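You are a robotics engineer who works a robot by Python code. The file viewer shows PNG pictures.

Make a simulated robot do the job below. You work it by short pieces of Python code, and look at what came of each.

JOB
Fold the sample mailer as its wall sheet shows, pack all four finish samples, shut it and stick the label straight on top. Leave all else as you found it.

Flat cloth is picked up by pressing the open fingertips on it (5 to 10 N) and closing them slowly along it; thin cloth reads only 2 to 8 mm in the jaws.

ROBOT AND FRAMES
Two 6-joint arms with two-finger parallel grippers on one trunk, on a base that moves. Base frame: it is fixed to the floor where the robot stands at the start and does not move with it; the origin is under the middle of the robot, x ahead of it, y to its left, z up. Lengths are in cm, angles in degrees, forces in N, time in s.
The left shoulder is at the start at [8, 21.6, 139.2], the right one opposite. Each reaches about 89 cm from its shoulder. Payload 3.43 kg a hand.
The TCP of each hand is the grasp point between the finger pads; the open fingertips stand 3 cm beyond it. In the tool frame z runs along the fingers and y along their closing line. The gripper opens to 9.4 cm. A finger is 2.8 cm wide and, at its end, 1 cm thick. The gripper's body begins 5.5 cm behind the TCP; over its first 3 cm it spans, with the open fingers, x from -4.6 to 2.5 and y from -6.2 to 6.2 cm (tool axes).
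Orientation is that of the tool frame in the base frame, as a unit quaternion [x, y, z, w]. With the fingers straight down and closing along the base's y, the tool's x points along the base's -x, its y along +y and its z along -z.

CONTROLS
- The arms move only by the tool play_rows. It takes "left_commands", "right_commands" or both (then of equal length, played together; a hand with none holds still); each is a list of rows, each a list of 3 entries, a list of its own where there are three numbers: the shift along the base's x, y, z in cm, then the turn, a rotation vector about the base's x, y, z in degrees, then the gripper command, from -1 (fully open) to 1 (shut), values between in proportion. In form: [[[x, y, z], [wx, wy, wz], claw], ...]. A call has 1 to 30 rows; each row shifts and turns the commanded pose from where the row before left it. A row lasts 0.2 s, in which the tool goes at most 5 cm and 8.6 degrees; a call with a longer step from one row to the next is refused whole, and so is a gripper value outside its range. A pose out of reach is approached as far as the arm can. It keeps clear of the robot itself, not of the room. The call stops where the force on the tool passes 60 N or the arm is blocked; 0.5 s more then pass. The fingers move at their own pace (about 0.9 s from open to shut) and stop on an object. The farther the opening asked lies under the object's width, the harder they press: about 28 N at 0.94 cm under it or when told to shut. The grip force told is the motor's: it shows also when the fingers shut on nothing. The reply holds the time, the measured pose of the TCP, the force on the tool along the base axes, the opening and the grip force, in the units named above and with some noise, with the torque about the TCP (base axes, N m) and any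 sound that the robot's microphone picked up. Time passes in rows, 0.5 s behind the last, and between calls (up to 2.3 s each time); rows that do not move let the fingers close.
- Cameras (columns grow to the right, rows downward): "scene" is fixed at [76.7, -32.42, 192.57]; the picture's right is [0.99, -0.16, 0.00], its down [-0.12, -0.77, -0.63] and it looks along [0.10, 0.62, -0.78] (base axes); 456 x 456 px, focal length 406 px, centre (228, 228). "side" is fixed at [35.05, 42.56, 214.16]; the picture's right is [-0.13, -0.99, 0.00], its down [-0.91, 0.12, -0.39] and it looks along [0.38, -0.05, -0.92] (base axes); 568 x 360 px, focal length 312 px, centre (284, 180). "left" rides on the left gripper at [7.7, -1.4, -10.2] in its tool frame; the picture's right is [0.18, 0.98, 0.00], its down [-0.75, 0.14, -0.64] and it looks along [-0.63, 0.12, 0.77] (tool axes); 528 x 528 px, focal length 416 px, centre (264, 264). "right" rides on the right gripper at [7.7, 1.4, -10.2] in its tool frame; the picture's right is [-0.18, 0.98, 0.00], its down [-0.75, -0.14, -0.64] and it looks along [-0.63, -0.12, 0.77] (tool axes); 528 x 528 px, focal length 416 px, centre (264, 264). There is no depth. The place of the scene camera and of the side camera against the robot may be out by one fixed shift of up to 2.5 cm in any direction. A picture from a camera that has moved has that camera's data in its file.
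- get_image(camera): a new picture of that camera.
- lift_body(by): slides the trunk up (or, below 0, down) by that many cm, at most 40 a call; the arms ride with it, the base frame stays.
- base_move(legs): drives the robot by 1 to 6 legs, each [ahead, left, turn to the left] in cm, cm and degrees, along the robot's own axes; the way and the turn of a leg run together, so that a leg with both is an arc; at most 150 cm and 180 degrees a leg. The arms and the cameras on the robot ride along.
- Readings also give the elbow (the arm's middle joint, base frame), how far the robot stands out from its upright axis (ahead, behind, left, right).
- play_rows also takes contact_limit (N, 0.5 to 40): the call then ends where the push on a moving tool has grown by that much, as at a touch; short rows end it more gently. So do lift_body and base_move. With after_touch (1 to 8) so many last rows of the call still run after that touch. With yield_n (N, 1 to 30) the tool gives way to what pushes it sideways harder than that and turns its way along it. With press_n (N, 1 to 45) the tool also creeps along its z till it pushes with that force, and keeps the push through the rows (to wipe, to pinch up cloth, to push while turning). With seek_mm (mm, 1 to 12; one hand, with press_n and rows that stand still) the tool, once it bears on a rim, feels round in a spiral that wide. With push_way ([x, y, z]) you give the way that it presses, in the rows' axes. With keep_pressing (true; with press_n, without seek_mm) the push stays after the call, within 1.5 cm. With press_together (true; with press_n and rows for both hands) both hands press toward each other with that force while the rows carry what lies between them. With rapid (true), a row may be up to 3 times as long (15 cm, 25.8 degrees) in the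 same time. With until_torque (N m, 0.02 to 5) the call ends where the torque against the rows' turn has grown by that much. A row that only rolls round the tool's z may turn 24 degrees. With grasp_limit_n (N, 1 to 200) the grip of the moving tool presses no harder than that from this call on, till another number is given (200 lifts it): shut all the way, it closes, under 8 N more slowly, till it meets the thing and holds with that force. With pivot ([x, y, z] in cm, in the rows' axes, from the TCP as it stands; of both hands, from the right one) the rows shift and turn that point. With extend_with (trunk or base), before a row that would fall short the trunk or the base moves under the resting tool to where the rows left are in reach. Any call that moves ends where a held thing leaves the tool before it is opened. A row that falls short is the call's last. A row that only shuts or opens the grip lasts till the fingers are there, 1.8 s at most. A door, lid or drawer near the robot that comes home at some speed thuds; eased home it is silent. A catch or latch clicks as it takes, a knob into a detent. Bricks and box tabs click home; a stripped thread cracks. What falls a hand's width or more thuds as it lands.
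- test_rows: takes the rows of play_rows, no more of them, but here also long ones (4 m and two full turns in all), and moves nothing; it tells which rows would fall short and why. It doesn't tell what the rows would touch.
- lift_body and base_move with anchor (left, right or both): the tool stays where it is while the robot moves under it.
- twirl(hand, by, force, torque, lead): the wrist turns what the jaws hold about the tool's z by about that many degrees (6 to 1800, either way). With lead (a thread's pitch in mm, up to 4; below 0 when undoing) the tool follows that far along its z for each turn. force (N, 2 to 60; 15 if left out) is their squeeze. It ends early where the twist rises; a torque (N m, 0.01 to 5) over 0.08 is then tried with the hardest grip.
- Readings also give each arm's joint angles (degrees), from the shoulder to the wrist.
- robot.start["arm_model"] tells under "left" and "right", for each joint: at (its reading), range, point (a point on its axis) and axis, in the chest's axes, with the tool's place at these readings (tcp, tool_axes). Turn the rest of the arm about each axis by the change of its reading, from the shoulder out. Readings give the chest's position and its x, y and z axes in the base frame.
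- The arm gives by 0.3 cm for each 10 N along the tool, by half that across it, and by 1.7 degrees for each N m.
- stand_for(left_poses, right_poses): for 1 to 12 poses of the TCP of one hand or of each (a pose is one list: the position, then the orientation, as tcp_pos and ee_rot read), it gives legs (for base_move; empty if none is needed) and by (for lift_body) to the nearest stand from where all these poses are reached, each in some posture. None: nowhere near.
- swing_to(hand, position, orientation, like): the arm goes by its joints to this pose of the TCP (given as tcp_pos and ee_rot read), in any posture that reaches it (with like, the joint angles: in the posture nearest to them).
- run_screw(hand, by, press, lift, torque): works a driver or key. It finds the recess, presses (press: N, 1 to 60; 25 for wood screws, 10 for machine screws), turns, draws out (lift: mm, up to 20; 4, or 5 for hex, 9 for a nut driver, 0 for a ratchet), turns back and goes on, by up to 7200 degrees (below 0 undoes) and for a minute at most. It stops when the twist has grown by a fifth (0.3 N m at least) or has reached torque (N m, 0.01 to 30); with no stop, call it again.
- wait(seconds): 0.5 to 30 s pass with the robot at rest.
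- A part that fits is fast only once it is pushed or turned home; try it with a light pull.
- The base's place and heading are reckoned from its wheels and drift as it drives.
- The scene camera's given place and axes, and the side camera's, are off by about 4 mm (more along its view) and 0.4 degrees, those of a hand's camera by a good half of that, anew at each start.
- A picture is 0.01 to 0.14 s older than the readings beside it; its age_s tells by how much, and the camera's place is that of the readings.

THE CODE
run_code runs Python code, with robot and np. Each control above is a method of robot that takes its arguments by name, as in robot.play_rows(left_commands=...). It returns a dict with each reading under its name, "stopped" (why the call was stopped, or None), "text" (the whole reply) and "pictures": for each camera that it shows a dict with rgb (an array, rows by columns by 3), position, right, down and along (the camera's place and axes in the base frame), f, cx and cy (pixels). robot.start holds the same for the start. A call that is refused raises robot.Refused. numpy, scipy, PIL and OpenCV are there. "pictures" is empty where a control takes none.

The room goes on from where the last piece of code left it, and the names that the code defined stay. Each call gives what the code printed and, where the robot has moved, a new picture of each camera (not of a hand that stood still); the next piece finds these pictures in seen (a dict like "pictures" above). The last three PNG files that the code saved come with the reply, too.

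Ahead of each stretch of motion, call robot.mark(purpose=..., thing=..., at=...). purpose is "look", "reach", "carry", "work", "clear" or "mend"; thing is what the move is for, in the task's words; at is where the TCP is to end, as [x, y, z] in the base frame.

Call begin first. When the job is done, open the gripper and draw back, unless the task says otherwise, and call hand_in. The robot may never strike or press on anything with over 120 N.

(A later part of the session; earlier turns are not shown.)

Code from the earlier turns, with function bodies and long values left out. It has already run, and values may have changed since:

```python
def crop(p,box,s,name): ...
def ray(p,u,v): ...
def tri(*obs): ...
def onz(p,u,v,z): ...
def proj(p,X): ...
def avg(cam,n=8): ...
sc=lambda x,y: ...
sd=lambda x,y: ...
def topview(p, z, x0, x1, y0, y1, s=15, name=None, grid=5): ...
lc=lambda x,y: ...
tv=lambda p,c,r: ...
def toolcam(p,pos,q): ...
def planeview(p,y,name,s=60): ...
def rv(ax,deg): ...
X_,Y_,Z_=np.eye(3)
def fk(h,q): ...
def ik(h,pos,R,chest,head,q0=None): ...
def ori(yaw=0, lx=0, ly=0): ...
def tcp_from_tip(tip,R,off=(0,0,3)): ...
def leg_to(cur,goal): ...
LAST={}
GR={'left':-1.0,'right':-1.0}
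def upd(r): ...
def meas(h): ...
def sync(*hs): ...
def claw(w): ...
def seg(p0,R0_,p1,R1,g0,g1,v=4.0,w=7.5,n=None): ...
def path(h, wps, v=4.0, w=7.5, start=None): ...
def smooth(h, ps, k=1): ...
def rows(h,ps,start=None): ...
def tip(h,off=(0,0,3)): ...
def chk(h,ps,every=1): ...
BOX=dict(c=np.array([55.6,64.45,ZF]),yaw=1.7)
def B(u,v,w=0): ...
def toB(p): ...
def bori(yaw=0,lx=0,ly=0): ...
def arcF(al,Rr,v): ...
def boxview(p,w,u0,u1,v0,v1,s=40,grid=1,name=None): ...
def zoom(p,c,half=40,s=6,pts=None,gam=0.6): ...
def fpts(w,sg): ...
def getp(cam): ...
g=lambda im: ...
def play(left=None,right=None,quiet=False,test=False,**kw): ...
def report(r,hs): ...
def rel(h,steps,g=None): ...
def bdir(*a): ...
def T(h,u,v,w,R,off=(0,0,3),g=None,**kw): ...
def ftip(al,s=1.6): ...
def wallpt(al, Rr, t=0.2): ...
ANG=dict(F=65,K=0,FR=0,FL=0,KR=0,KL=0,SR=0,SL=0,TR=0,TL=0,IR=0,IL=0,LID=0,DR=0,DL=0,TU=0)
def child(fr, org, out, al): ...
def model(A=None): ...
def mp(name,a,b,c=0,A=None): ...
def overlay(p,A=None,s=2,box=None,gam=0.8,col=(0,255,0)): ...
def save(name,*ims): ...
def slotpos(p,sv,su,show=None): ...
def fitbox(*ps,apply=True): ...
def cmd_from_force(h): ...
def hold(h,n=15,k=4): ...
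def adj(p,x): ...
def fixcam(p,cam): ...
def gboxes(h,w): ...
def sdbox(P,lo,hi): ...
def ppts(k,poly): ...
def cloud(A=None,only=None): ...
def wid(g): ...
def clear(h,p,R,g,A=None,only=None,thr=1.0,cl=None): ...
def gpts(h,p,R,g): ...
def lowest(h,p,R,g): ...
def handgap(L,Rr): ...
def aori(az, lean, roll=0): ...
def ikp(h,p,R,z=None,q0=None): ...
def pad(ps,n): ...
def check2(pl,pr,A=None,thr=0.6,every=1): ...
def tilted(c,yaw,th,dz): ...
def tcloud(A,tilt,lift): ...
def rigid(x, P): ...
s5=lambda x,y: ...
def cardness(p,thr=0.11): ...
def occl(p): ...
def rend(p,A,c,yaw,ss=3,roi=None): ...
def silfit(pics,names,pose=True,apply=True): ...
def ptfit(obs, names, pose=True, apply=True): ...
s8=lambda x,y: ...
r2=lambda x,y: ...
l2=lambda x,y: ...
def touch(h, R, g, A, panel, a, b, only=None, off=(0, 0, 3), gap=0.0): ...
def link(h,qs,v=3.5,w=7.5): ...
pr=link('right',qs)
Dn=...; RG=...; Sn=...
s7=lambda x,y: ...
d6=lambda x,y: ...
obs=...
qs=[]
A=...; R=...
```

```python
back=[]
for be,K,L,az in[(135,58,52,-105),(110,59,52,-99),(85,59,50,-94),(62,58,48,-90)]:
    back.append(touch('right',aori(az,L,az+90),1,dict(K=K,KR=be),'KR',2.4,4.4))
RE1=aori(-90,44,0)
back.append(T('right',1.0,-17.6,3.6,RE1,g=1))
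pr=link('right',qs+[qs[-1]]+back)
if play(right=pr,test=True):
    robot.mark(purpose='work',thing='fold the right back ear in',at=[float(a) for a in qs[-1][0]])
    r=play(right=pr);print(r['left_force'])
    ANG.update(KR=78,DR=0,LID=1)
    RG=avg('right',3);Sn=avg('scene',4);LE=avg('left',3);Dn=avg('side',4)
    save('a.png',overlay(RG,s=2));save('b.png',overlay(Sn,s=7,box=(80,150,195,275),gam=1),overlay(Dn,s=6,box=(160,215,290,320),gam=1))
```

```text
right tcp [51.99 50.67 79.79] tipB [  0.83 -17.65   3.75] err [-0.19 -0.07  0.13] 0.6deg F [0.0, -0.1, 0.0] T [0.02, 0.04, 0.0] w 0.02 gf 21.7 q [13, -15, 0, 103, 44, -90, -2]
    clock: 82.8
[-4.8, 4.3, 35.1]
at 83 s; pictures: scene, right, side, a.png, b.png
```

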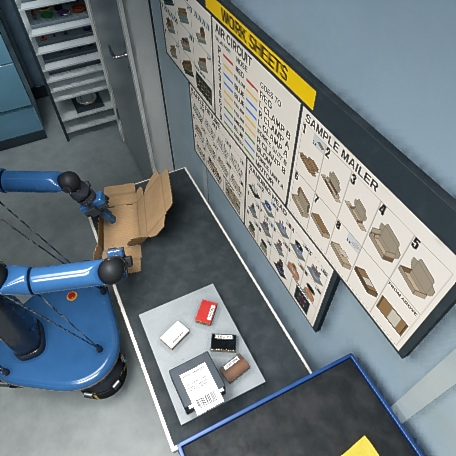

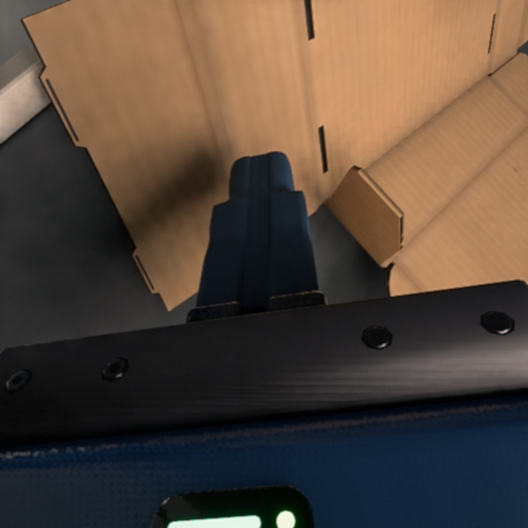

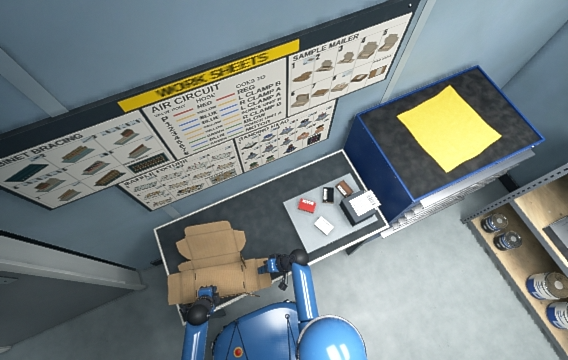

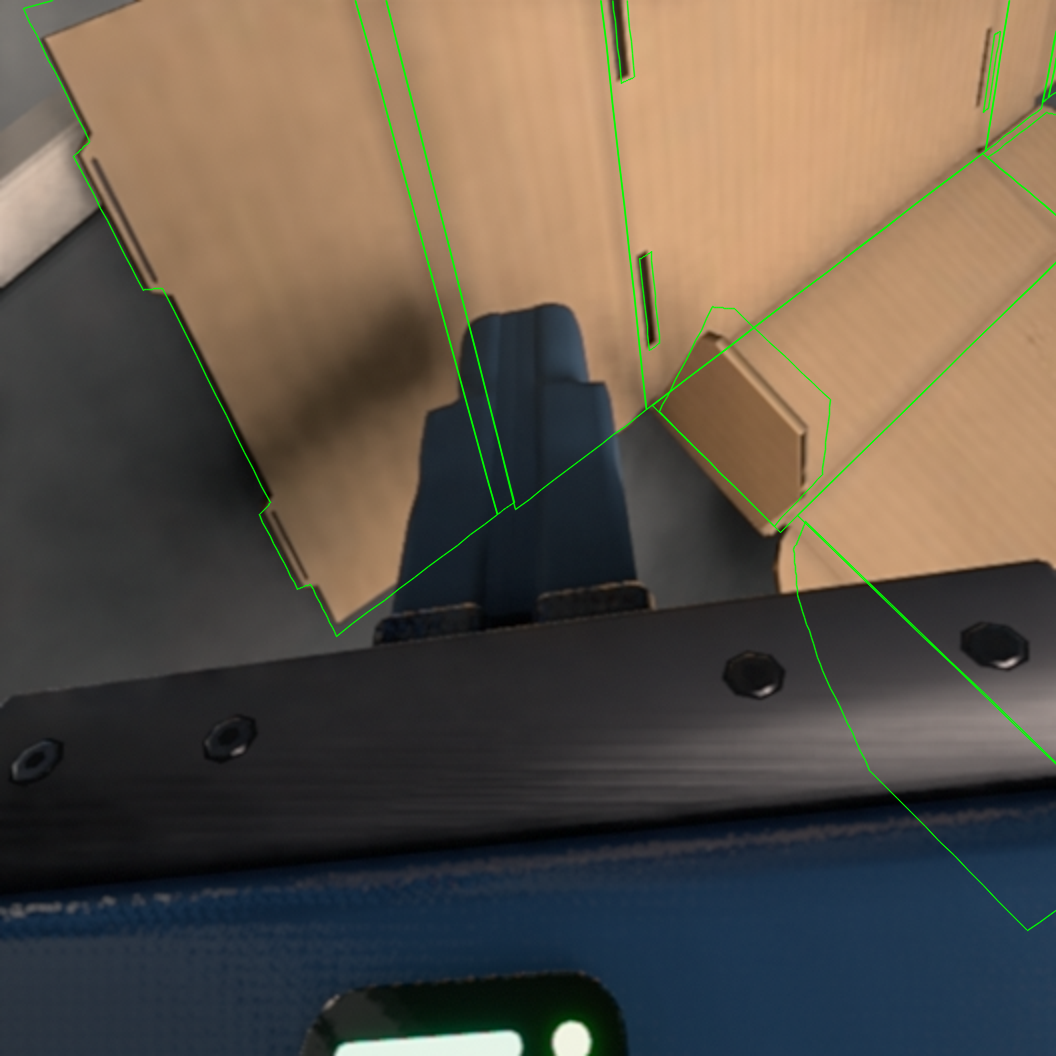

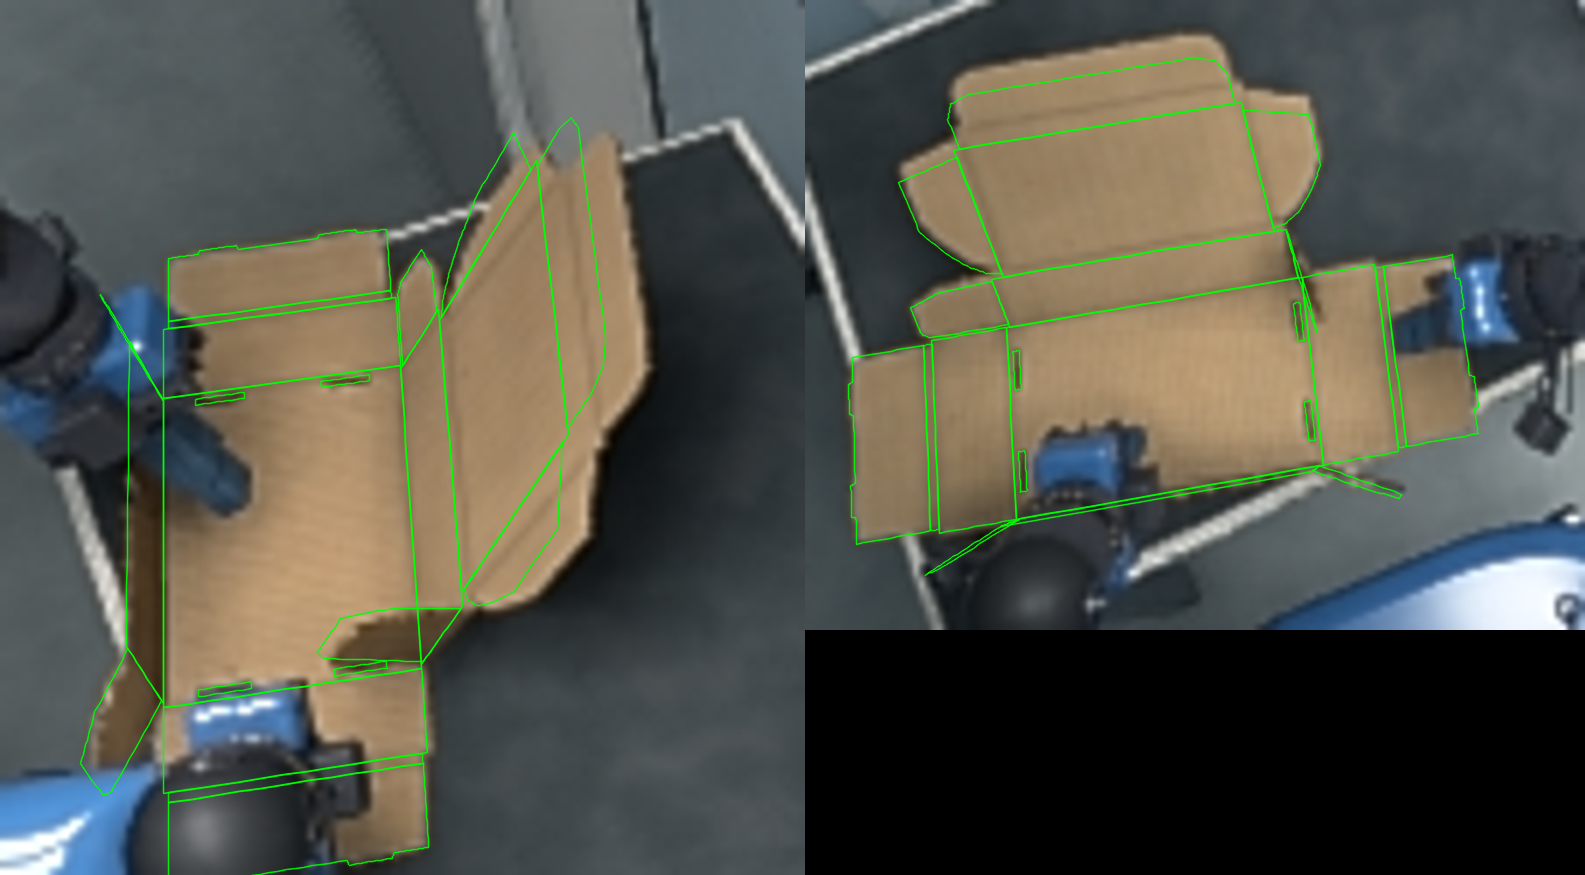

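```python
h2=lambda x,y:(x/2,y/2)
obs=[(RG,h2(647,300),'floor',(-10.15,3.45)),(RG,h2(623,78),'floor',(-10.15,-2.1)),(RG,h2(984,68),'floor',(10.15,3.45)),(RG,h2(44,39),'IR',(-6.2,5.1)),(RG,h2(337,623),'IR',(6.2,5.1)),
(RG,h2(807,431),'KR',(4.72,3.7,0),) if False else (RG,h2(722,341),'KR',(.75,6.1)),(RG,h2(807,431),'KR',(3.65,6.1)),(RG,h2(782,528),'LID',(-9.65,0),(-9.65,1)),
(Dn,d6(899,168),'DL',(10.7,4.3)),(Dn,d6(1308,97),'DR',(10.7,4.3)),(Dn,d6(1243,85),'LID',(-9.65,12.8)),(Sn,s7(168,258),'IL',(-6.3,5.1)),(Sn,s7(385,228),'IL',(6.3,5.1)),(Dn,d6(1403,490),'FR',(3.65,6.1))]
ANG.update(K=51,KR=68,FR=-18);ptfit(obs,['K','LID','KR','FR'])
qs=[T('right',-5,-19,3.0,aori(-90,40,0),g=1),T('right',-10.3,-18.3,2.4,aori(-92,36,-2),g=1)]
for be,F,L,az,a,b in[(-24,83,34,-94,1.6,4.4),(-6,86,34,-94,1.6,4.4),(14,88,35,-92,1.6,4.4),(35,88,36,-90,1.6,4.4),(56,87,38,-87,1.7,4.4),(77,85,40,-84,1.8,4.4),(98,83,42,-80,2,4.4),(118,81,42,-75,2.1,4.4),(135,79,42,-70,2.2,4.4),(149,78,42,-66,2.2,4.4),(160,77,42,-62,2.2,4.4)]:
    A=dict(F=F,FR=be);R=aori(az,L,az+90);q=touch('right',R,1,A,'FR',a,b);qs.append(q)
    print(be,toB(q[0]+3*R[:,2]).round(1),min(lowest('right',*q).values()),clear('right',*q,A=A,thr=.9)[:4],ikp('right',q[0],R),handgap((*meas('left'),1),q))
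pr=link('right',qs);print([clear('right',*q,thr=.9)[:1] for q in pr[:7]]);print(play(right=pr,test=True))
```

```text
fit [ 0.05 -0.    0.34] {'K': 54.4, 'LID': -3.5, 'KR': 71.5, 'FR': -23.6} max res 2.4
{'c': array([50.40401322, 70.36522745, 73.9       ]), 'yaw': np.float64(2.747189974638432)}
-24 [-11.  -13.4   1.1] 0.5 [(0.01, 'FR', 'fm2'), (0.22, 'FR', 'fp2'), (0.36, 'FR', 'fm'), (0.57, 'FR', 'fp')] m32 [-14, -32, 115, 31, -68, 22] 12.0
-6 [ -9.  -14.7   1.4] 0.8 [(0.01, 'FR', 'fm2'), (0.01, 'FR', 'fp2'), (0.15, 'FR', 'fp'), (0.16, 'FR', 'fm')] m33 [-8, -30, 114, 32, -73, 17] 13.3
14 [ -7.2 -15.2   1.6] 1.0 [(0.01, 'FR', 'fp'), (0.03, 'FR', 'fp2'), (0.2, 'FR', 'fm'), (0.39, 'FR', 'fm2')] m34 [-3, -27, 113, 34, -77, 11] 14.0
35 [ -5.5 -15.1   1.6] 1.0 [(0.02, 'FR', 'fp'), (0.38, 'FR', 'fp2'), (0.42, 'FR', 'fm')] m35 [0, -23, 110, 36, -80, 8] 14.0
56 [ -4.  -14.4   1.8] 1.2 [(0.0, 'FR', 'fp'), (0.69, 'FR', 'fm'), (0.83, 'FR', 'fp2')] m32 [1, -20, 107, 38, -83, 5] 13.5
77 [ -2.7 -12.8   2.1] 1.5 [(0.01, 'FR', 'fp'), (0.7, 'FR', 'fm')] m31 [-1, -16, 104, 40, -84, 4] 12.2
98 [ -2.3 -10.9   2.5] 1.8 [(0.01, 'FR', 'fp'), (0.75, 'FR', 'fm')] m30 [-3, -13, 101, 42, -85, 2] 10.7
118 [-2.5 -9.5  2.8] 2.1 [(0.01, 'FR', 'fp'), (0.68, 'FR', 'fm')] m28 [-6, -11, 100, 42, -87, 1] 9.1
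135 [-3.  -8.3  2.9] 2.2 [(0.02, 'FR', 'fp'), (0.47, 'FR', 'fm')] m26 [-8, -9, 98, 42, -89, 0] 7.5
149 [-3.6 -7.4  2.9] 2.2 [(0.01, 'FR', 'fp'), (0.4, 'FR', 'fm'), (0.73, 'KR', 'body')] m24 [-10, -8, 97, 42, -91, -2] 6.2
160 [-4.2 -6.9  2.8] 2.1 [(-0.04, 'KR', 'body'), (0.01, 'FR', 'fp'), (0.38, 'FR', 'fm')] m23 [-12, -6, 96, 42, -92, -4] 5.2
[[], [], [], [], [(-0.31, 'FR', 'fp')], [(0.06, 'FR', 'fm2')], [(-0.52, 'FR', 'fm')]]
True
at 83 s; pictures: scene, side
```

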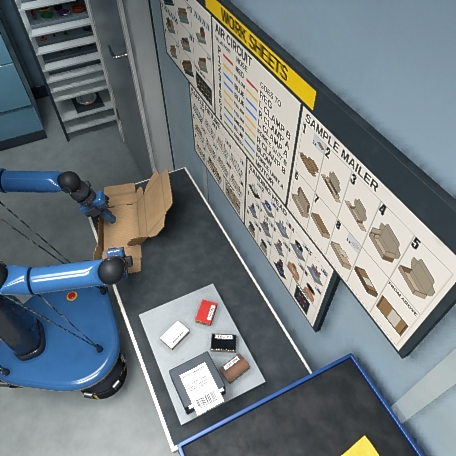

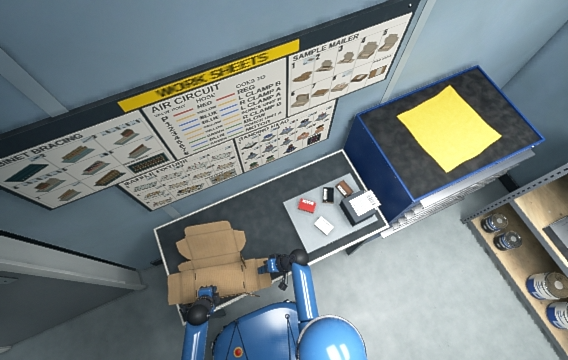

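```python
qs=[T('right',-5,-19,3.0,aori(-90,40,0),g=1),T('right',-11.2,-18.2,2.4,aori(-92,36,-2),g=1)]
for be,F,L,az,a,b in[(-27,83,34,-94,1.7,5.0),(-6,86,34,-94,1.6,4.5),(14,88,35,-92,1.6,4.4),(35,88,36,-90,1.6,4.4),(56,87,38,-87,1.7,4.4),(77,85,39,-84,1.8,4.4),(98,83,39,-81,2,4.4),(118,81,38,-78,2.1,4.4),(135,79,36,-75,2.2,4.4),(149,78,35,-72,2.2,4.4),(160,77,34,-70,2.2,4.4)]:
    A=dict(F=F,FR=be);R=aori(az,L,az+90);q=touch('right',R,1,A,'FR',a,b);qs.append(q)
print(clear('right',*q,A=A,thr=1.5)[:4])
qs.append(q);end=q
for be,F,L,az in[(140,79,36,-75),(115,81,38,-79),(90,83,40,-83),(66,83,42,-87)]:
    qs.append(touch('right',aori(az,L,az+90),1,dict(F=F,FR=be),'FR',2.2,4.5))
RK=aori(-102,50,-12)
qs+=[T('right',-4.5,-18.5,2.6,aori(-95,46,-5),g=1),T('right',-6.5,-23.2,1.6,RK,g=1)]
pr=link('right',qs);print(len(pr),[clear('right',*q,thr=.5)[:1] for q in pr[:6]])
if play(right=pr,test=True):
    robot.mark(purpose='work',thing='fold the right front ear in',at=[float(a) for a in end[0]])
    r=play(right=pr);print(r['left_force'])
    ANG.update(FR=70)
    RG=avg('right',3);Sn=avg('scene',4);LE=avg('left',3);Dn=avg('side',4)
    save('a.png',overlay(RG,s=2));save('b.png',overlay(Sn,s=7,box=(80,170,195,295),gam=1),overlay(Dn,s=6,box=(160,215,290,320),gam=1))
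```

```text
[(0.02, 'FR', 'fp'), (0.33, 'FR', 'fm'), (0.9, 'FR', 'fp2'), (1.42, 'FR', 'fm2')]
25 [[], [], [], [], [(0.26, 'FR', 'fp')], [(0.36, 'FR', 'fm2')]]
right hand would fall short: row 24, 25 (row 24: the arm would meet the robot's body; short by 2.0 cm and 3.0 degrees; the last pose is in reach with the trunk moved by 15.0 cm; with extend_with the robot looks for a place from which the rows are in reach)
at 83 s; pictures: scene, side
```

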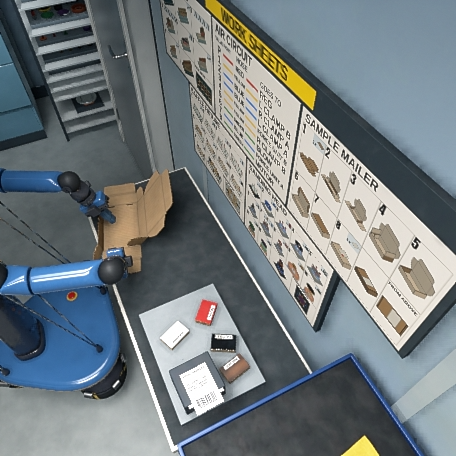

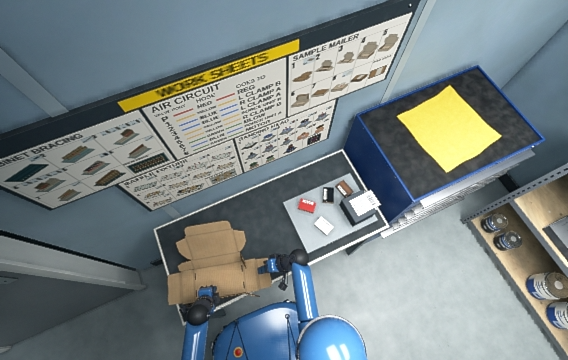

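```python
def reach(h,qs_):
    t=robot.test_rows(**{h+'_commands':rows(h,[(q[0],q[1],q[2] if q[2] is not None else GR[h]) for q in qs_])});return 'ok' if 'every row' in t['text'] else t['text'][:150]
for az,L in[(-90,45),(-85,45),(-80,45),(-75,45),(-90,38),(-82,40)]:
    R=aori(az,L,az+90);q=touch('right',R,1,dict(),'IR',-6.45,4.0);q0=T('right',-6.5,-23.2,1.2,R,g=1)
    print(az,L,toB(q[0]+3*R[:,2]).round(1),lowest('right',*q),ikp('right',q[0],R),reach('right',[q0[:3],q]))
```

```text
-90 45 [ -6.4 -20.7  -3.4] {'fp': -3.4, 'fm': -4.2, 'body': -1.8, 'cam': 4.8} m29 [24, -21, 95, 44, -86, -20] right hand would fall short: row 1, 2 (row 1: the arm would meet the robot's body; short by 2.7 cm and 0.0 degrees; another posture of the arm reaches
-85 45 [ -6.4 -20.7  -3.5] {'fp': -3.5, 'fm': -4.3, 'body': -1.9, 'cam': 4.7} m26 [23, -19, 93, 43, -89, -22] right hand would fall short: row 1, 2 (row 1: the arm would meet the robot's body; short by 1.6 cm and 1.0 degrees; another posture of the arm reaches
-80 45 [ -6.4 -20.7  -3.7] {'fp': -3.7, 'fm': -4.4, 'body': -2.0, 'cam': 4.5} m23 [22, -17, 92, 42, -92, -25] ok
-75 45 [ -6.4 -20.7  -3.8] {'fp': -3.8, 'fm': -4.6, 'body': -2.2, 'cam': 4.4} m20 [20, -15, 90, 41, -95, -27] ok
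-90 38 [ -6.4 -20.7  -4. ] {'fp': -4.0, 'fm': -4.7, 'body': -1.2, 'cam': 5.2} m33 [17, -23, 98, 38, -82, -13] right hand would fall short: row 1 (row 1: the arm would meet the robot's body; short by 1.6 cm and 1.0 degrees; another posture of the arm reaches th
-82 40 [ -6.4 -20.7  -4.1] {'fp': -4.1, 'fm': -4.8, 'body': -1.6, 'cam': 4.9} m27 [18, -19, 95, 39, -88, -20] ok
at 83 s; pictures: scene, side
```

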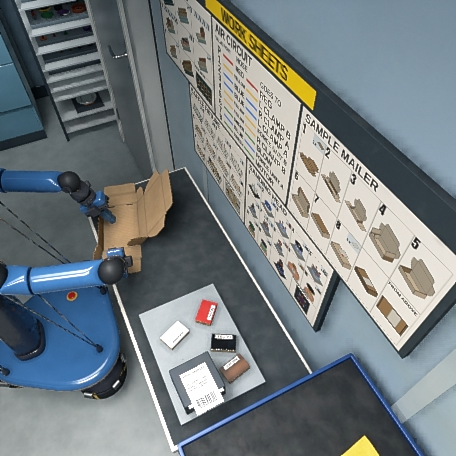

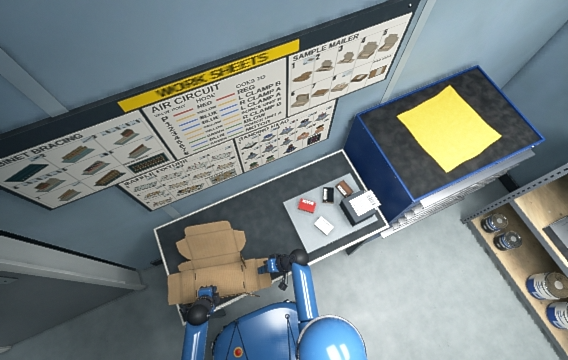

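```python
def offO(sv,W): return np.array([0,sv*W/2,3.0])   # outer finger's inner tip edge (hand in its plain yaw)
def TO(sv,u,x,w,L,W,az=0,**kw):
    R=aori(sv*(90+az),L,sv*az);return (tcp_from_tip(B(u,sv*(10.75-x),w),R,offO(sv,W)),R,claw(W),kw)
qs=qs[:-2]+[T('right',-4.0,-17.0,2.8,aori(-88,45,2),g=claw(1.0)),TO(-1,-5.5,-11.5,1.6,48,4,-3),TO(-1,-6.6,-12.4,0.4,50,7,-3)]
hk=TO(-1,-6.6,-9.9,-1.3,50,7,-3)
print(lowest('right',*hk[:3]),ikp('right',*hk[:2]),reach('right',[qs[-1],hk]))
pr=link('right',qs);print(len(pr),[clear('right',*q,A=dict(FR=75),thr=.5)[:1] for q in pr[-5:]])
if play(right=pr,test=True):
    robot.mark(purpose='work',thing='fold the right front ear in',at=[float(a) for a in end[0]])
    r=play(right=pr);print(r['left_force'])
    ANG.update(FR=70)
    RG=avg('right',3);Sn=avg('scene',4);LE=avg('left',3);Dn=avg('side',4)
    save('a.png',overlay(RG,s=2));save('b.png',overlay(Sn,s=7,box=(80,170,195,295),gam=1),overlay(Dn,s=6,box=(160,215,290,320),gam=1))
```

```text
{'fp': 4.1, 'fm': -2.1, 'body': 2.1, 'cam': 8.8} m23 [21, -23, 102, 49, -92, -16] right hand would fall short: row 1 (row 1: the arm would meet the robot's body; short by 1.5 cm and 1.0 degrees; another posture of the arm reaches th
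25 [[], [], [], [], []]
right hand would fall short: row 24, 25 (row 24: the arm would meet the robot's body; short by 0.4 cm and 0.0 degrees; the last pose is in reach with the trunk moved by 10.0 cm; with extend_with the robot looks for a place from which the rows are in reach)
at 83 s; pictures: scene, side
```

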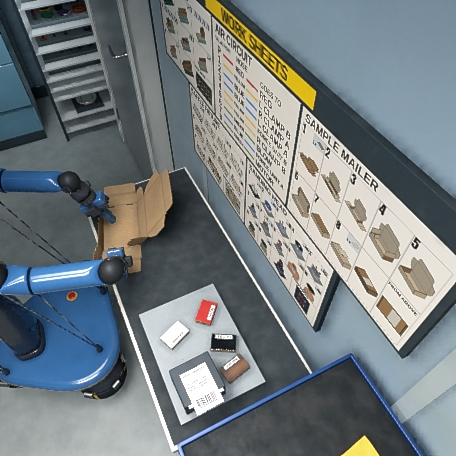

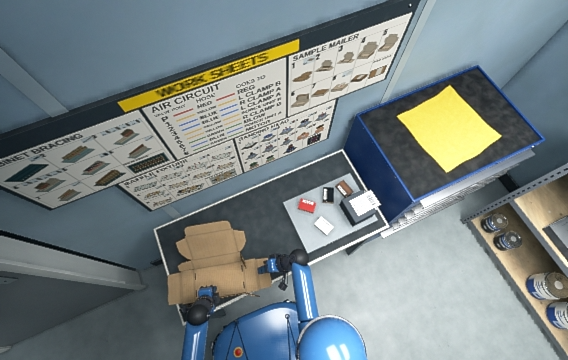

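```python
qs=qs[:-3]+[T('right',-4.0,-17.0,2.8,aori(-84,45,6),g=claw(1.0)),TO(-1,-5.4,-11.3,1.7,48,4.5,-11),TO(-1,-6.4,-12.2,0.4,49,8,-13)]
hk=TO(-1,-6.6,-9.9,-1.3,49,8,-13)
print(lowest('right',*hk[:3]),ikp('right',*hk[:2]),reach('right',[qs[-1],hk]))
pr=link('right',qs);print(len(pr),[clear('right',*q,A=dict(FR=75),thr=.5)[:1] for q in pr[-5:]])
if play(right=pr,test=True):
    robot.mark(purpose='work',thing='fold the right front ear in',at=[float(a) for a in end[0]])
    r=play(right=pr);print(r['left_force'])
    ANG.update(FR=70)
    RG=avg('right',3);Sn=avg('scene',4);LE=avg('left',3);Dn=avg('side',4)
    save('a.png',overlay(RG,s=2));save('b.png',overlay(Sn,s=7,box=(80,170,195,295),gam=1),overlay(Dn,s=6,box=(160,215,290,320),gam=1))
```

```text
{'fp': 4.7, 'fm': -2.1, 'body': 2.6, 'cam': 9.3} m17 [17, -19, 101, 46, -98, -18] ok
25 [[], [], [], [], []]
right tcp [44.81 47.49 79.39] tipB [ -7.18 -20.37   3.53] err [-0.2   0.01  0.1 ] 0.4deg F [0.9, 0.6, 0.2] T [0.01, 0.02, -0.02] w 7.98 gf 0.0 q [23, -20, 0, 104, 46, -104, -20]
    clock: 88.2
[-2.7, 3.8, 35.2]
at 88 s; pictures: scene, right, side, a.png, b.png
```

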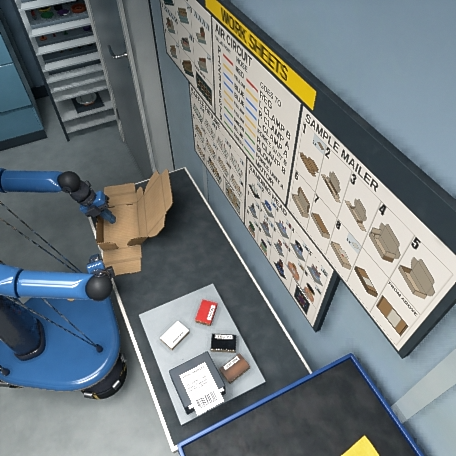

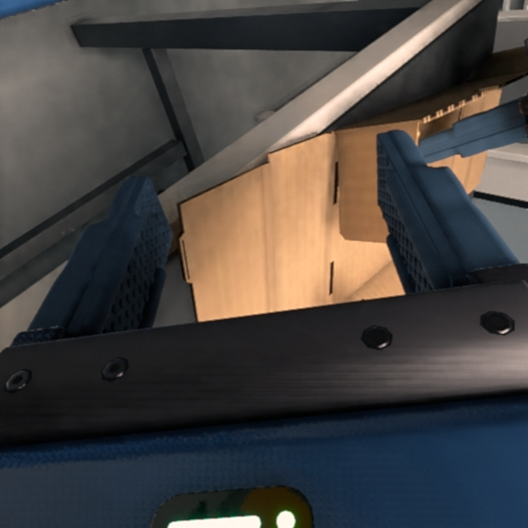

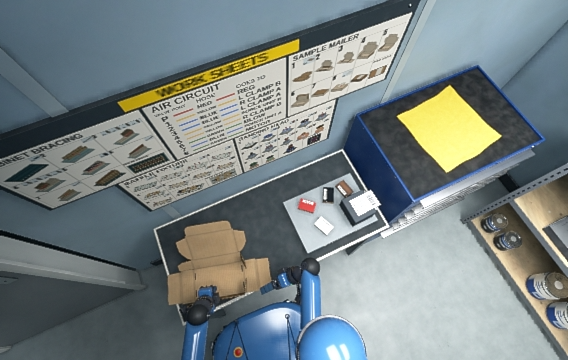

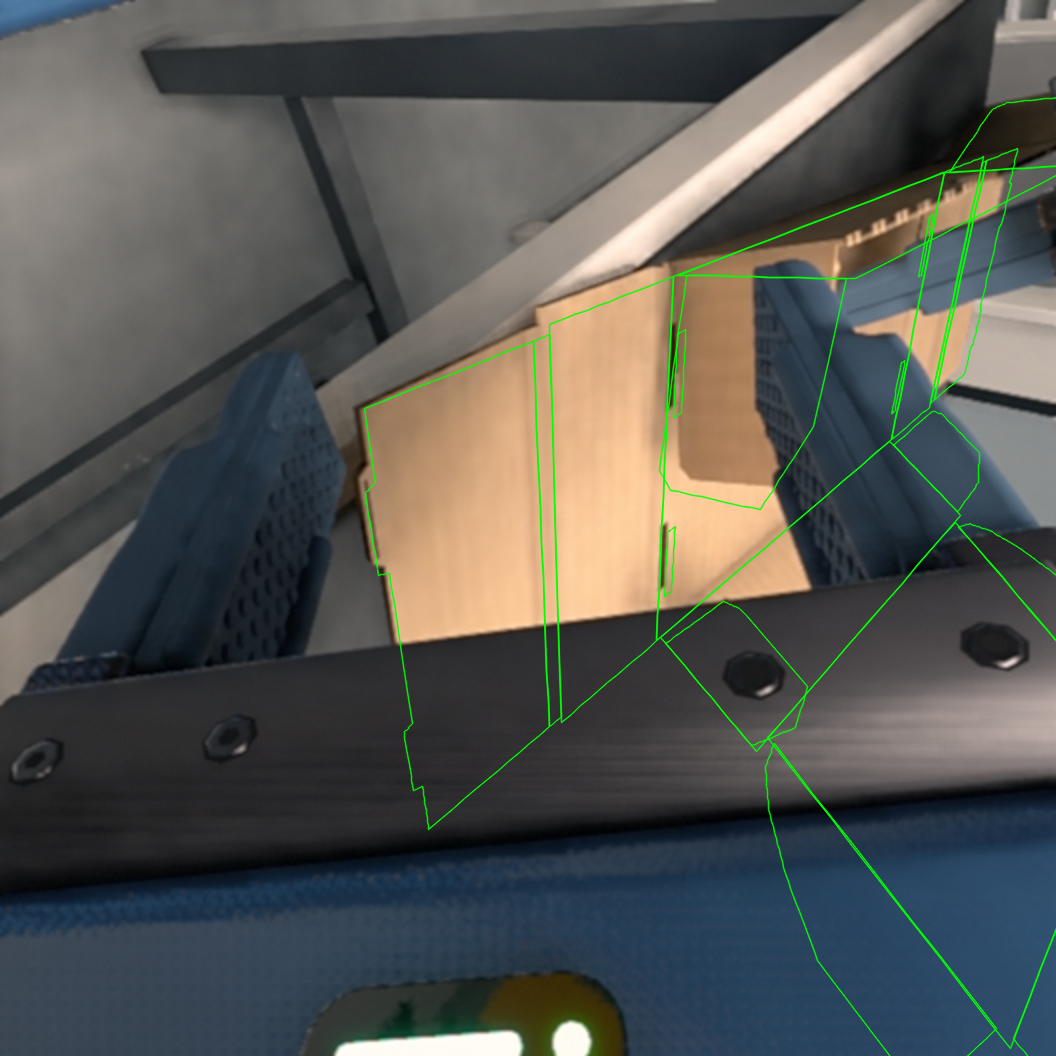

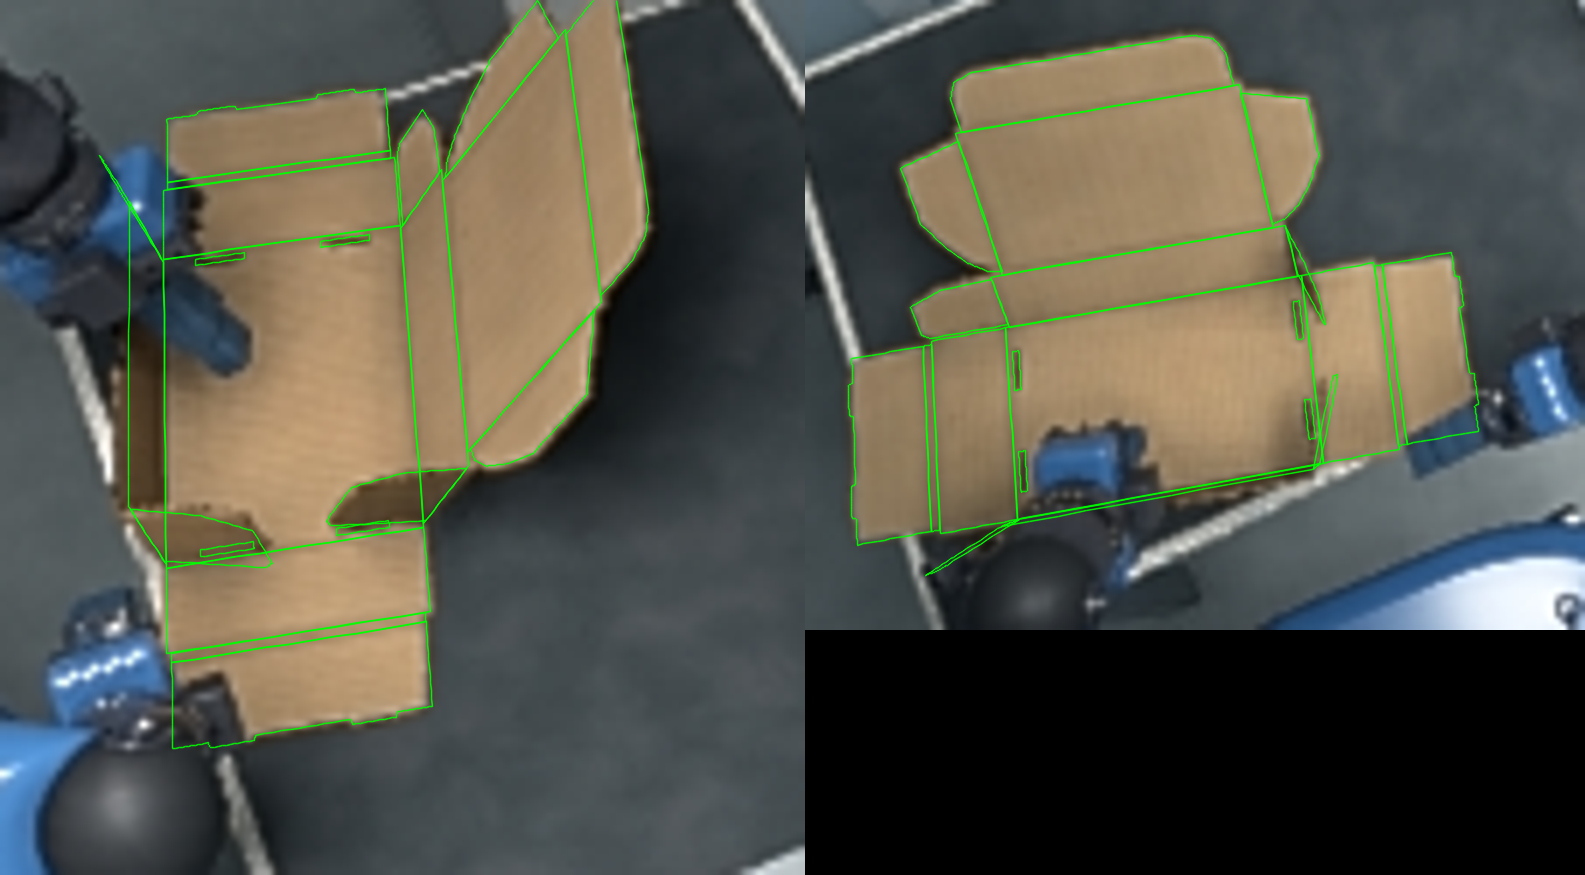

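```python
save('a.png',overlay(RG,False,s=5,box=(120,100,340,300),gam=.7))
for nm,uv in dict(e1=(560,285),e2=(800,102),e3=(925,8)).items(): print(nm,toB(onz(RG,*h2(*uv),73.65)).round(2))
for nm,uv in dict(corner=(358,408),knee=(536,309),knee2=(536,326),slot=(671,406),tab=(362,478)).items(): print(nm,toB(onz(RG,*h2(*uv),73.9)).round(2))
print(toB(tip('right',offO(-1,8))).round(2),[toB(tip('right',(x,-4,3))).round(2) for x in(-1.35,1.35)])
obs=[(RG,h2(358,408),'IR',(-6.25,5.1)),(RG,h2(536,309),'SR',(-6.55,5.35)),(RG,h2(672,406),'floor',(-10.3,-2.1)),(RG,h2(663,555),'floor',(-10.2,3.45)),(RG,h2(680,466),'FR',(.28,5.6,-.25)),(RG,h2(836,243),'F',(-10.5,5.15,-.25)),
(Sn,(80+167/7,170+119/7),'IL',(-6.3,5.1)),(Sn,(80+385/7,170+89/7),'IL',(6.3,5.1)),(Sn,(80+431/7,170+706/7),'IR',(6.3,5.1))]
ptfit(obs,['F','FR'])
```

```text
e1 [ -7.3  -15.37  -0.25]
e2 [-10.42  -3.54  -0.25]
e3 [-12.83   5.78  -0.25]
corner [ -6.35 -21.94   0.  ]
knee [ -7.03 -16.55   0.  ]
knee2 [ -6.63 -16.57   0.  ]
slot [ -2.52 -10.52   0.  ]
tab [ -4.84 -22.11   0.  ]
[ -6.6  -22.92   0.5 ] [array([ -5.28, -22.62,   0.5 ]), array([ -7.92, -23.21,   0.5 ])]
fit [-0.14 -0.16 -0.15] {'F': 78.0, 'FR': 78.1} max res 2.9
{'c': array([50.27173755, 70.20286425, 73.9       ]), 'yaw': np.float64(2.5957099986020182)}
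at 88 s; pictures: a.png
```

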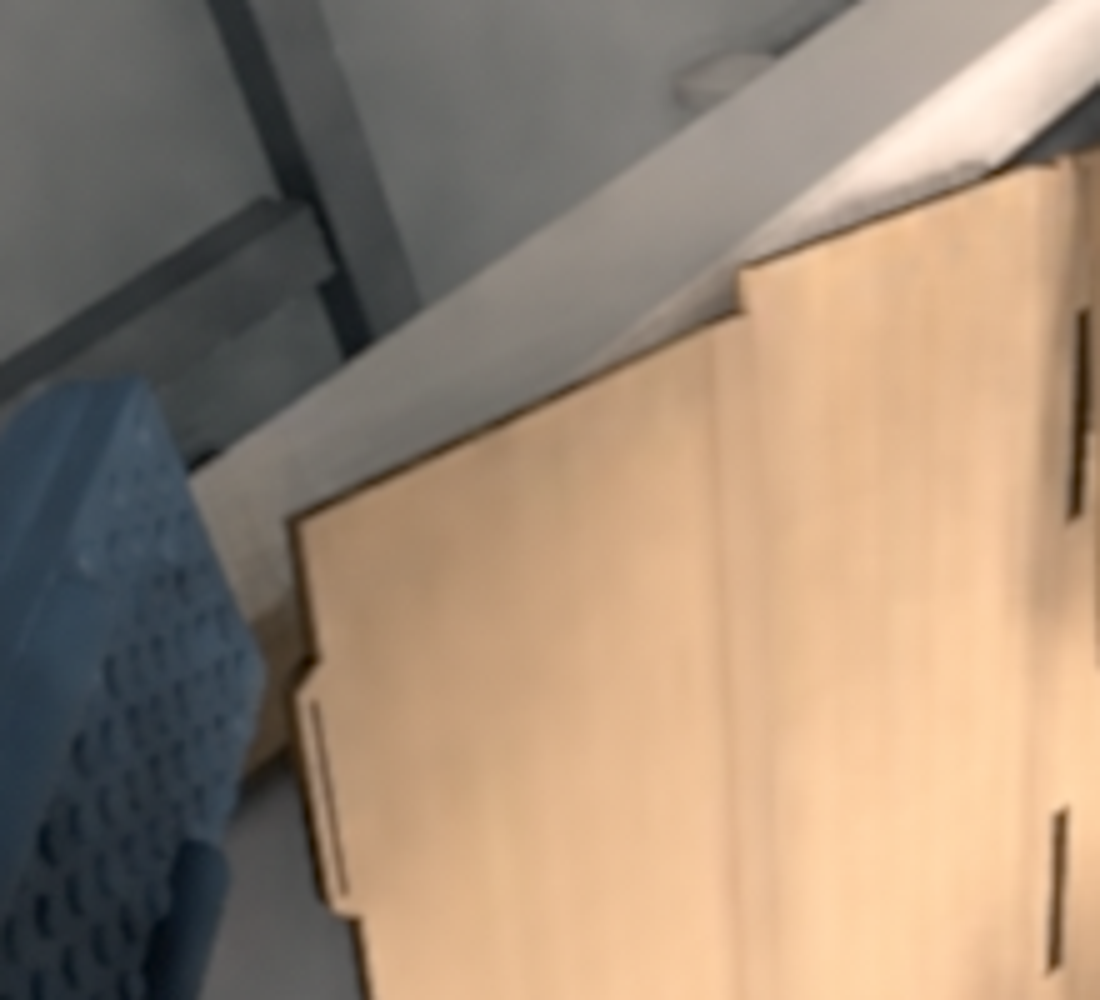

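```python
W=8
qs=[TO(-1,-7.5,-11.9,-1.2,49,W,-15,n=2),TO(-1,-7.8,-10.15,-1.6,49,W,-15,n=2)]
pr=link('right',qs);tn=np.array([0.952,0.306,0])
pr2=[(pr[-1][0]+tn*d,pr[-1][1],pr[-1][2]) for d in np.arange(.15,1.21,.15)]
if play(right=pr+pr2,test=True):
    robot.mark(purpose='reach',thing='under the right side wall',at=[float(a) for a in pr2[3][0]])
    r=play(right=pr)
    r=play(right=pr2,contact_limit=2.0)
    print([toB(tip('right',(x,-4,3))).round(2) for x in(-1.35,1.35)])
    RG=avg('right',3);save('a.png',overlay(RG,s=4,box=(100,100,340,320),gam=.7))
```

```text
right tcp [43.26 49.3  77.3 ] tipB [ -8.53 -18.36   1.45] err [-0.06 -0.01  0.01] 0.6deg F [0.0, -0.4, 0.0] T [0.01, 0.0, 0.04] w 7.98 gf 0.1 q [18, -21, 0, 101, 46, -99, -21]
    clock: 90.0
right tcp [44.2  49.64 77.43] tipB [ -7.57 -18.06   1.58] err [-0.01  0.04  0.14] 0.6deg F [-0.6, 0.0, -1.0] T [0.02, 0.01, -0.02] w 7.98 gf 0.1 q [17, -19, 0, 100, 46, -99, -20]
    clock: 92.2 | stopped in row 8 (right hand): the force on the tool changed by as much as was asked; the commanded pose now lies on the row's line, as far along as the tool go
[array([ -5.6 , -20.23,  -1.46]), array([ -8.21, -20.91,  -1.46])]
at 92 s; pictures: scene, right, side, a.png
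```

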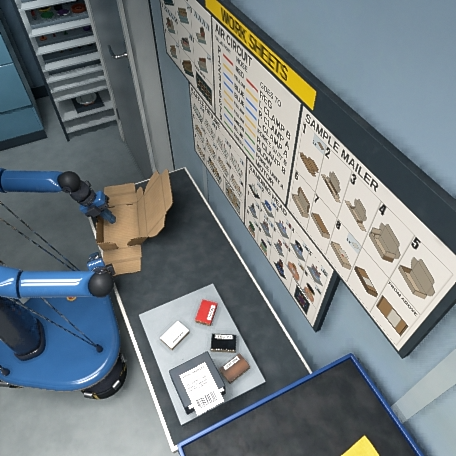

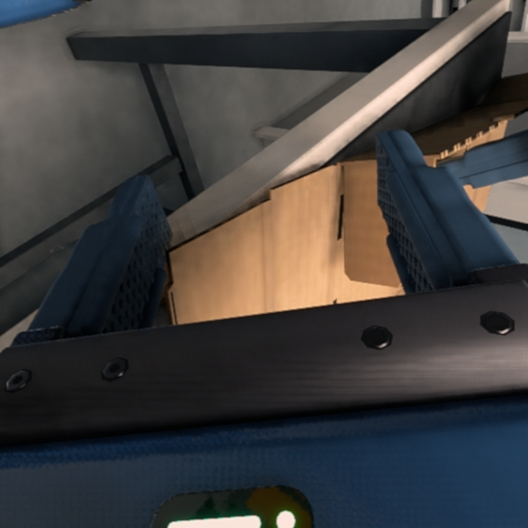

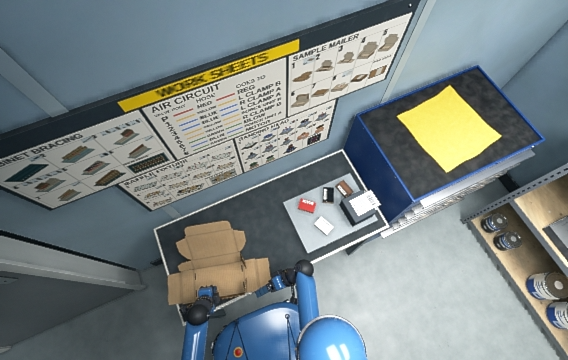

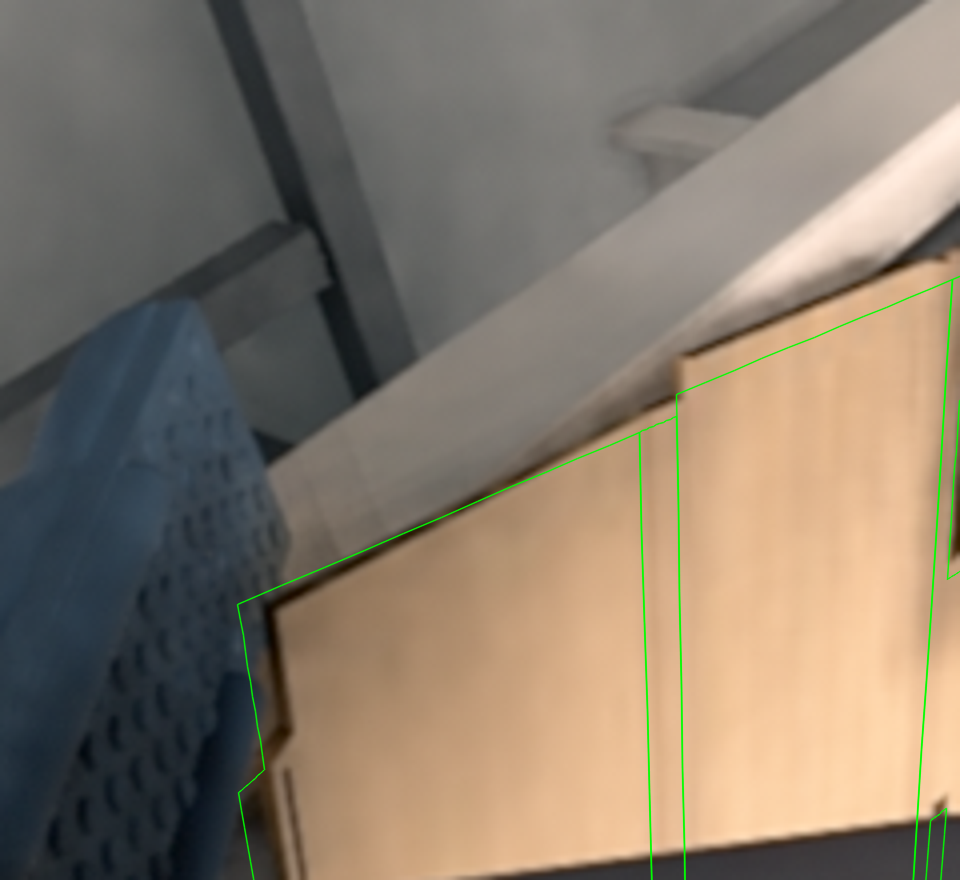

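```python
def SA(sv,th,ph,**k):
    s='R' if sv<0 else 'L';return {'S'+s:th,'T'+s:ph/2,'I'+s:ph/2,**k}
def tO(h,sv,th,ph,L,W,u,dep,az=0,gap=0):
    # outer finger behind the inner wall, its tip dep short of the free edge
    R=aori(sv*(90+az),L,sv*az);s='R' if sv<0 else 'L';A=SA(sv,th,ph)
    o,ex,ey,n=model(A)['I'+s][0];P=np.vstack(list(cloud(A,['I'+s,'S'+s]).values()));bx=[v for k,v in gboxes(h,W).items() if k.startswith('fm' if sv<0 else 'fp')]
    t=3.0
    for i in range(40):
        p=tcp_from_tip(B(*(o+u*ex+(5.1-dep)*ey-t*n)),R,offO(sv,W));Q=(P-p)@R;d=min(sdbox(Q,lo,hi).min() for lo,hi in bx)-gap
        if d<0.02 or t<-3: break
        t-=d
    return p,R,claw(W)
def show(h,sv,q,A,thr=.6):
    pO=toB(q[0]+q[1]@offO(sv,wid(q[2])));oth='left' if h=='right' else 'right';o=(*meas(oth),claw(LAST[oth+'_width']))
    print('O u %.1f x %.1f w %.1f W %.1f'%(pO[0],10.75-sv*pO[1],pO[2],wid(q[2])),'low',min(lowest(h,*q[:3]).values()),clear(h,*q[:3],A=A,thr=thr)[:4],ikp(h,*q[:2]),'gap',handgap(*((o,q) if h=='right' else(q,o))))
qs=[]
for th,ph,L,W,u,dep,az in[(1,1,49,8,-7.0,1.2,-15),(4,3,49,8,-7.0,1.3,-15),(9,6,50,8,-7.0,1.35,-15),(15,9,51,7.5,-6.6,1.45,-14),(23,11,52,7,-6.3,1.6,-12),(32,11,53,6.5,-6.2,1.8,-9),(41,11,54,6,-5.8,2.0,-6),(46,10,54,5,-3.5,2.1,-3),(47,10,50,4.5,-1.2,2.1,0),(47,10,43,4,0,2.0,0)]:
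    q=tO('right',-1,th,ph,L,W,u,dep,az);qs.append(q);show('right',-1,q,SA(-1,th,ph))
pr=link('right',qs);print(len(pr),toB(tip('right',offO(-1,8))).round(2),play(right=pr,test=True))
```

```text
O u -7.0 x -9.9 w -1.3 W 8.0 low -2.1 [(0.01, 'IR', 'fm'), (0.11, 'IR', 'fm2')] m16 [17, -19, 101, 46, -99, -20] gap 13.8
O u -7.0 x -9.9 w -0.6 W 8.0 low -1.3 [(0.01, 'IR', 'fm'), (0.12, 'IR', 'fm2')] m15 [17, -20, 102, 46, -100, -19] gap 13.7
O u -7.0 x -9.8 w 0.8 W 8.0 low 0.0 [(0.01, 'IR', 'fm'), (0.26, 'IR', 'fm2')] m13 [18, -20, 105, 47, -102, -18] gap 13.6
O u -6.6 x -9.4 w 2.3 W 7.5 low 1.5 [(0.01, 'IR', 'fm'), (0.26, 'IR', 'fm2')] m12 [18, -20, 106, 49, -103, -15] gap 13.7
O u -6.3 x -8.7 w 3.9 W 7.0 low 3.1 [(0.0, 'IR', 'fm'), (0.02, 'IR', 'fm2')] m12 [18, -20, 109, 50, -103, -12] gap 13.4
O u -6.2 x -7.7 w 5.2 W 6.5 low 4.3 [(0.0, 'IR', 'fm'), (0.18, 'IR', 'fm2')] m14 [17, -21, 111, 52, -101, -9] gap 12.9
O u -5.8 x -6.6 w 6.2 W 6.0 low 5.3 [(0.02, 'IR', 'fm')] m17 [16, -22, 113, 54, -98, -5] gap 12.3
O u -3.5 x -6.0 w 6.6 W 5.0 low 5.8 [(0.02, 'IR', 'fm')] m20 [15, -20, 111, 54, -95, -2] gap 12.2
O u -1.2 x -5.9 w 6.8 W 4.5 low 6.0 [(0.0, 'IR', 'fm')] m23 [12, -18, 112, 50, -92, 3] gap 12.0
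O u -0.0 x -5.9 w 6.9 W 4.0 low 6.1 [(0.0, 'IR', 'fm'), (0.39, 'IR', 'fm2')] m23 [7, -16, 113, 43, -92, 8] gap 11.9
10 [ -6.91 -20.57  -1.46] True
at 92 s; pictures: scene, side
```

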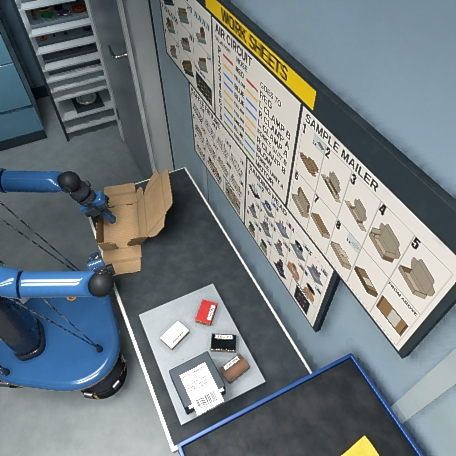

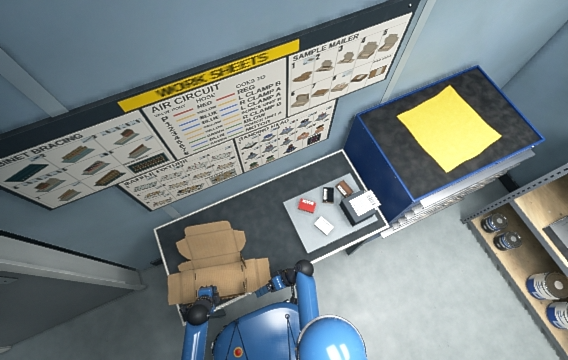

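```python
robot.mark(purpose='work',thing='fold the right side wall up',at=[float(a) for a in pr[-1][0]])
pr=[(p+rv(Z_,BOX['yaw'])@[0.08*(i<4),0,0],R,g) for i,(p,R,g) in enumerate(pr)]
r=play(right=pr+[pr[-1]]*2);print(r['left_force'])
ANG.update(SA(-1,47,10))
def look(cams=('right','left'),n=3):
    global RG,LE,Sn,Dn
    RG=avg('right',n);LE=avg('left',n);Sn=avg('scene',4);Dn=avg('side',4)
    c=B(3,0,5);a=proj(Sn,c).astype(int);b=proj(Dn,c).astype(int)
    global SB,DB
    SB=(int(a[0])-50,int(a[1])-62,int(a[0])+55,int(a[1])+55);DB=(int(b[0])-62,int(b[1])-50,int(b[0])+62,int(b[1])+40)
    for nm,cm in zip(('a.png','c.png'),cams): save(nm,overlay(RG if cm=='right' else LE,s=2,box=(0,0,528,400),gam=.7))
    save('b.png',overlay(Sn,s=7,box=SB,gam=1),overlay(Dn,s=6,box=DB,gam=1))
sp=lambda x,y:(SB[0]+x/7,SB[1]+y/7);dp=lambda x,y:(DB[0]+(x-735)/6,DB[1]+y/6)
look()
```

```text
right tcp [51.01 52.82 84.36] tipB [ -0.02 -15.34   8.28] err [-0.04 -0.17  0.04] 0.6deg F [1.2, -1.5, 0.2] T [-0.05, -0.03, -0.03] w 4.05 gf 0.8 q [8, -17, 0, 114, 43, -92, 8]
    clock: 95.2
[-3.3, 4.1, 35.0]
at 95 s; pictures: scene, right, side, a.png, c.png, b.png
```

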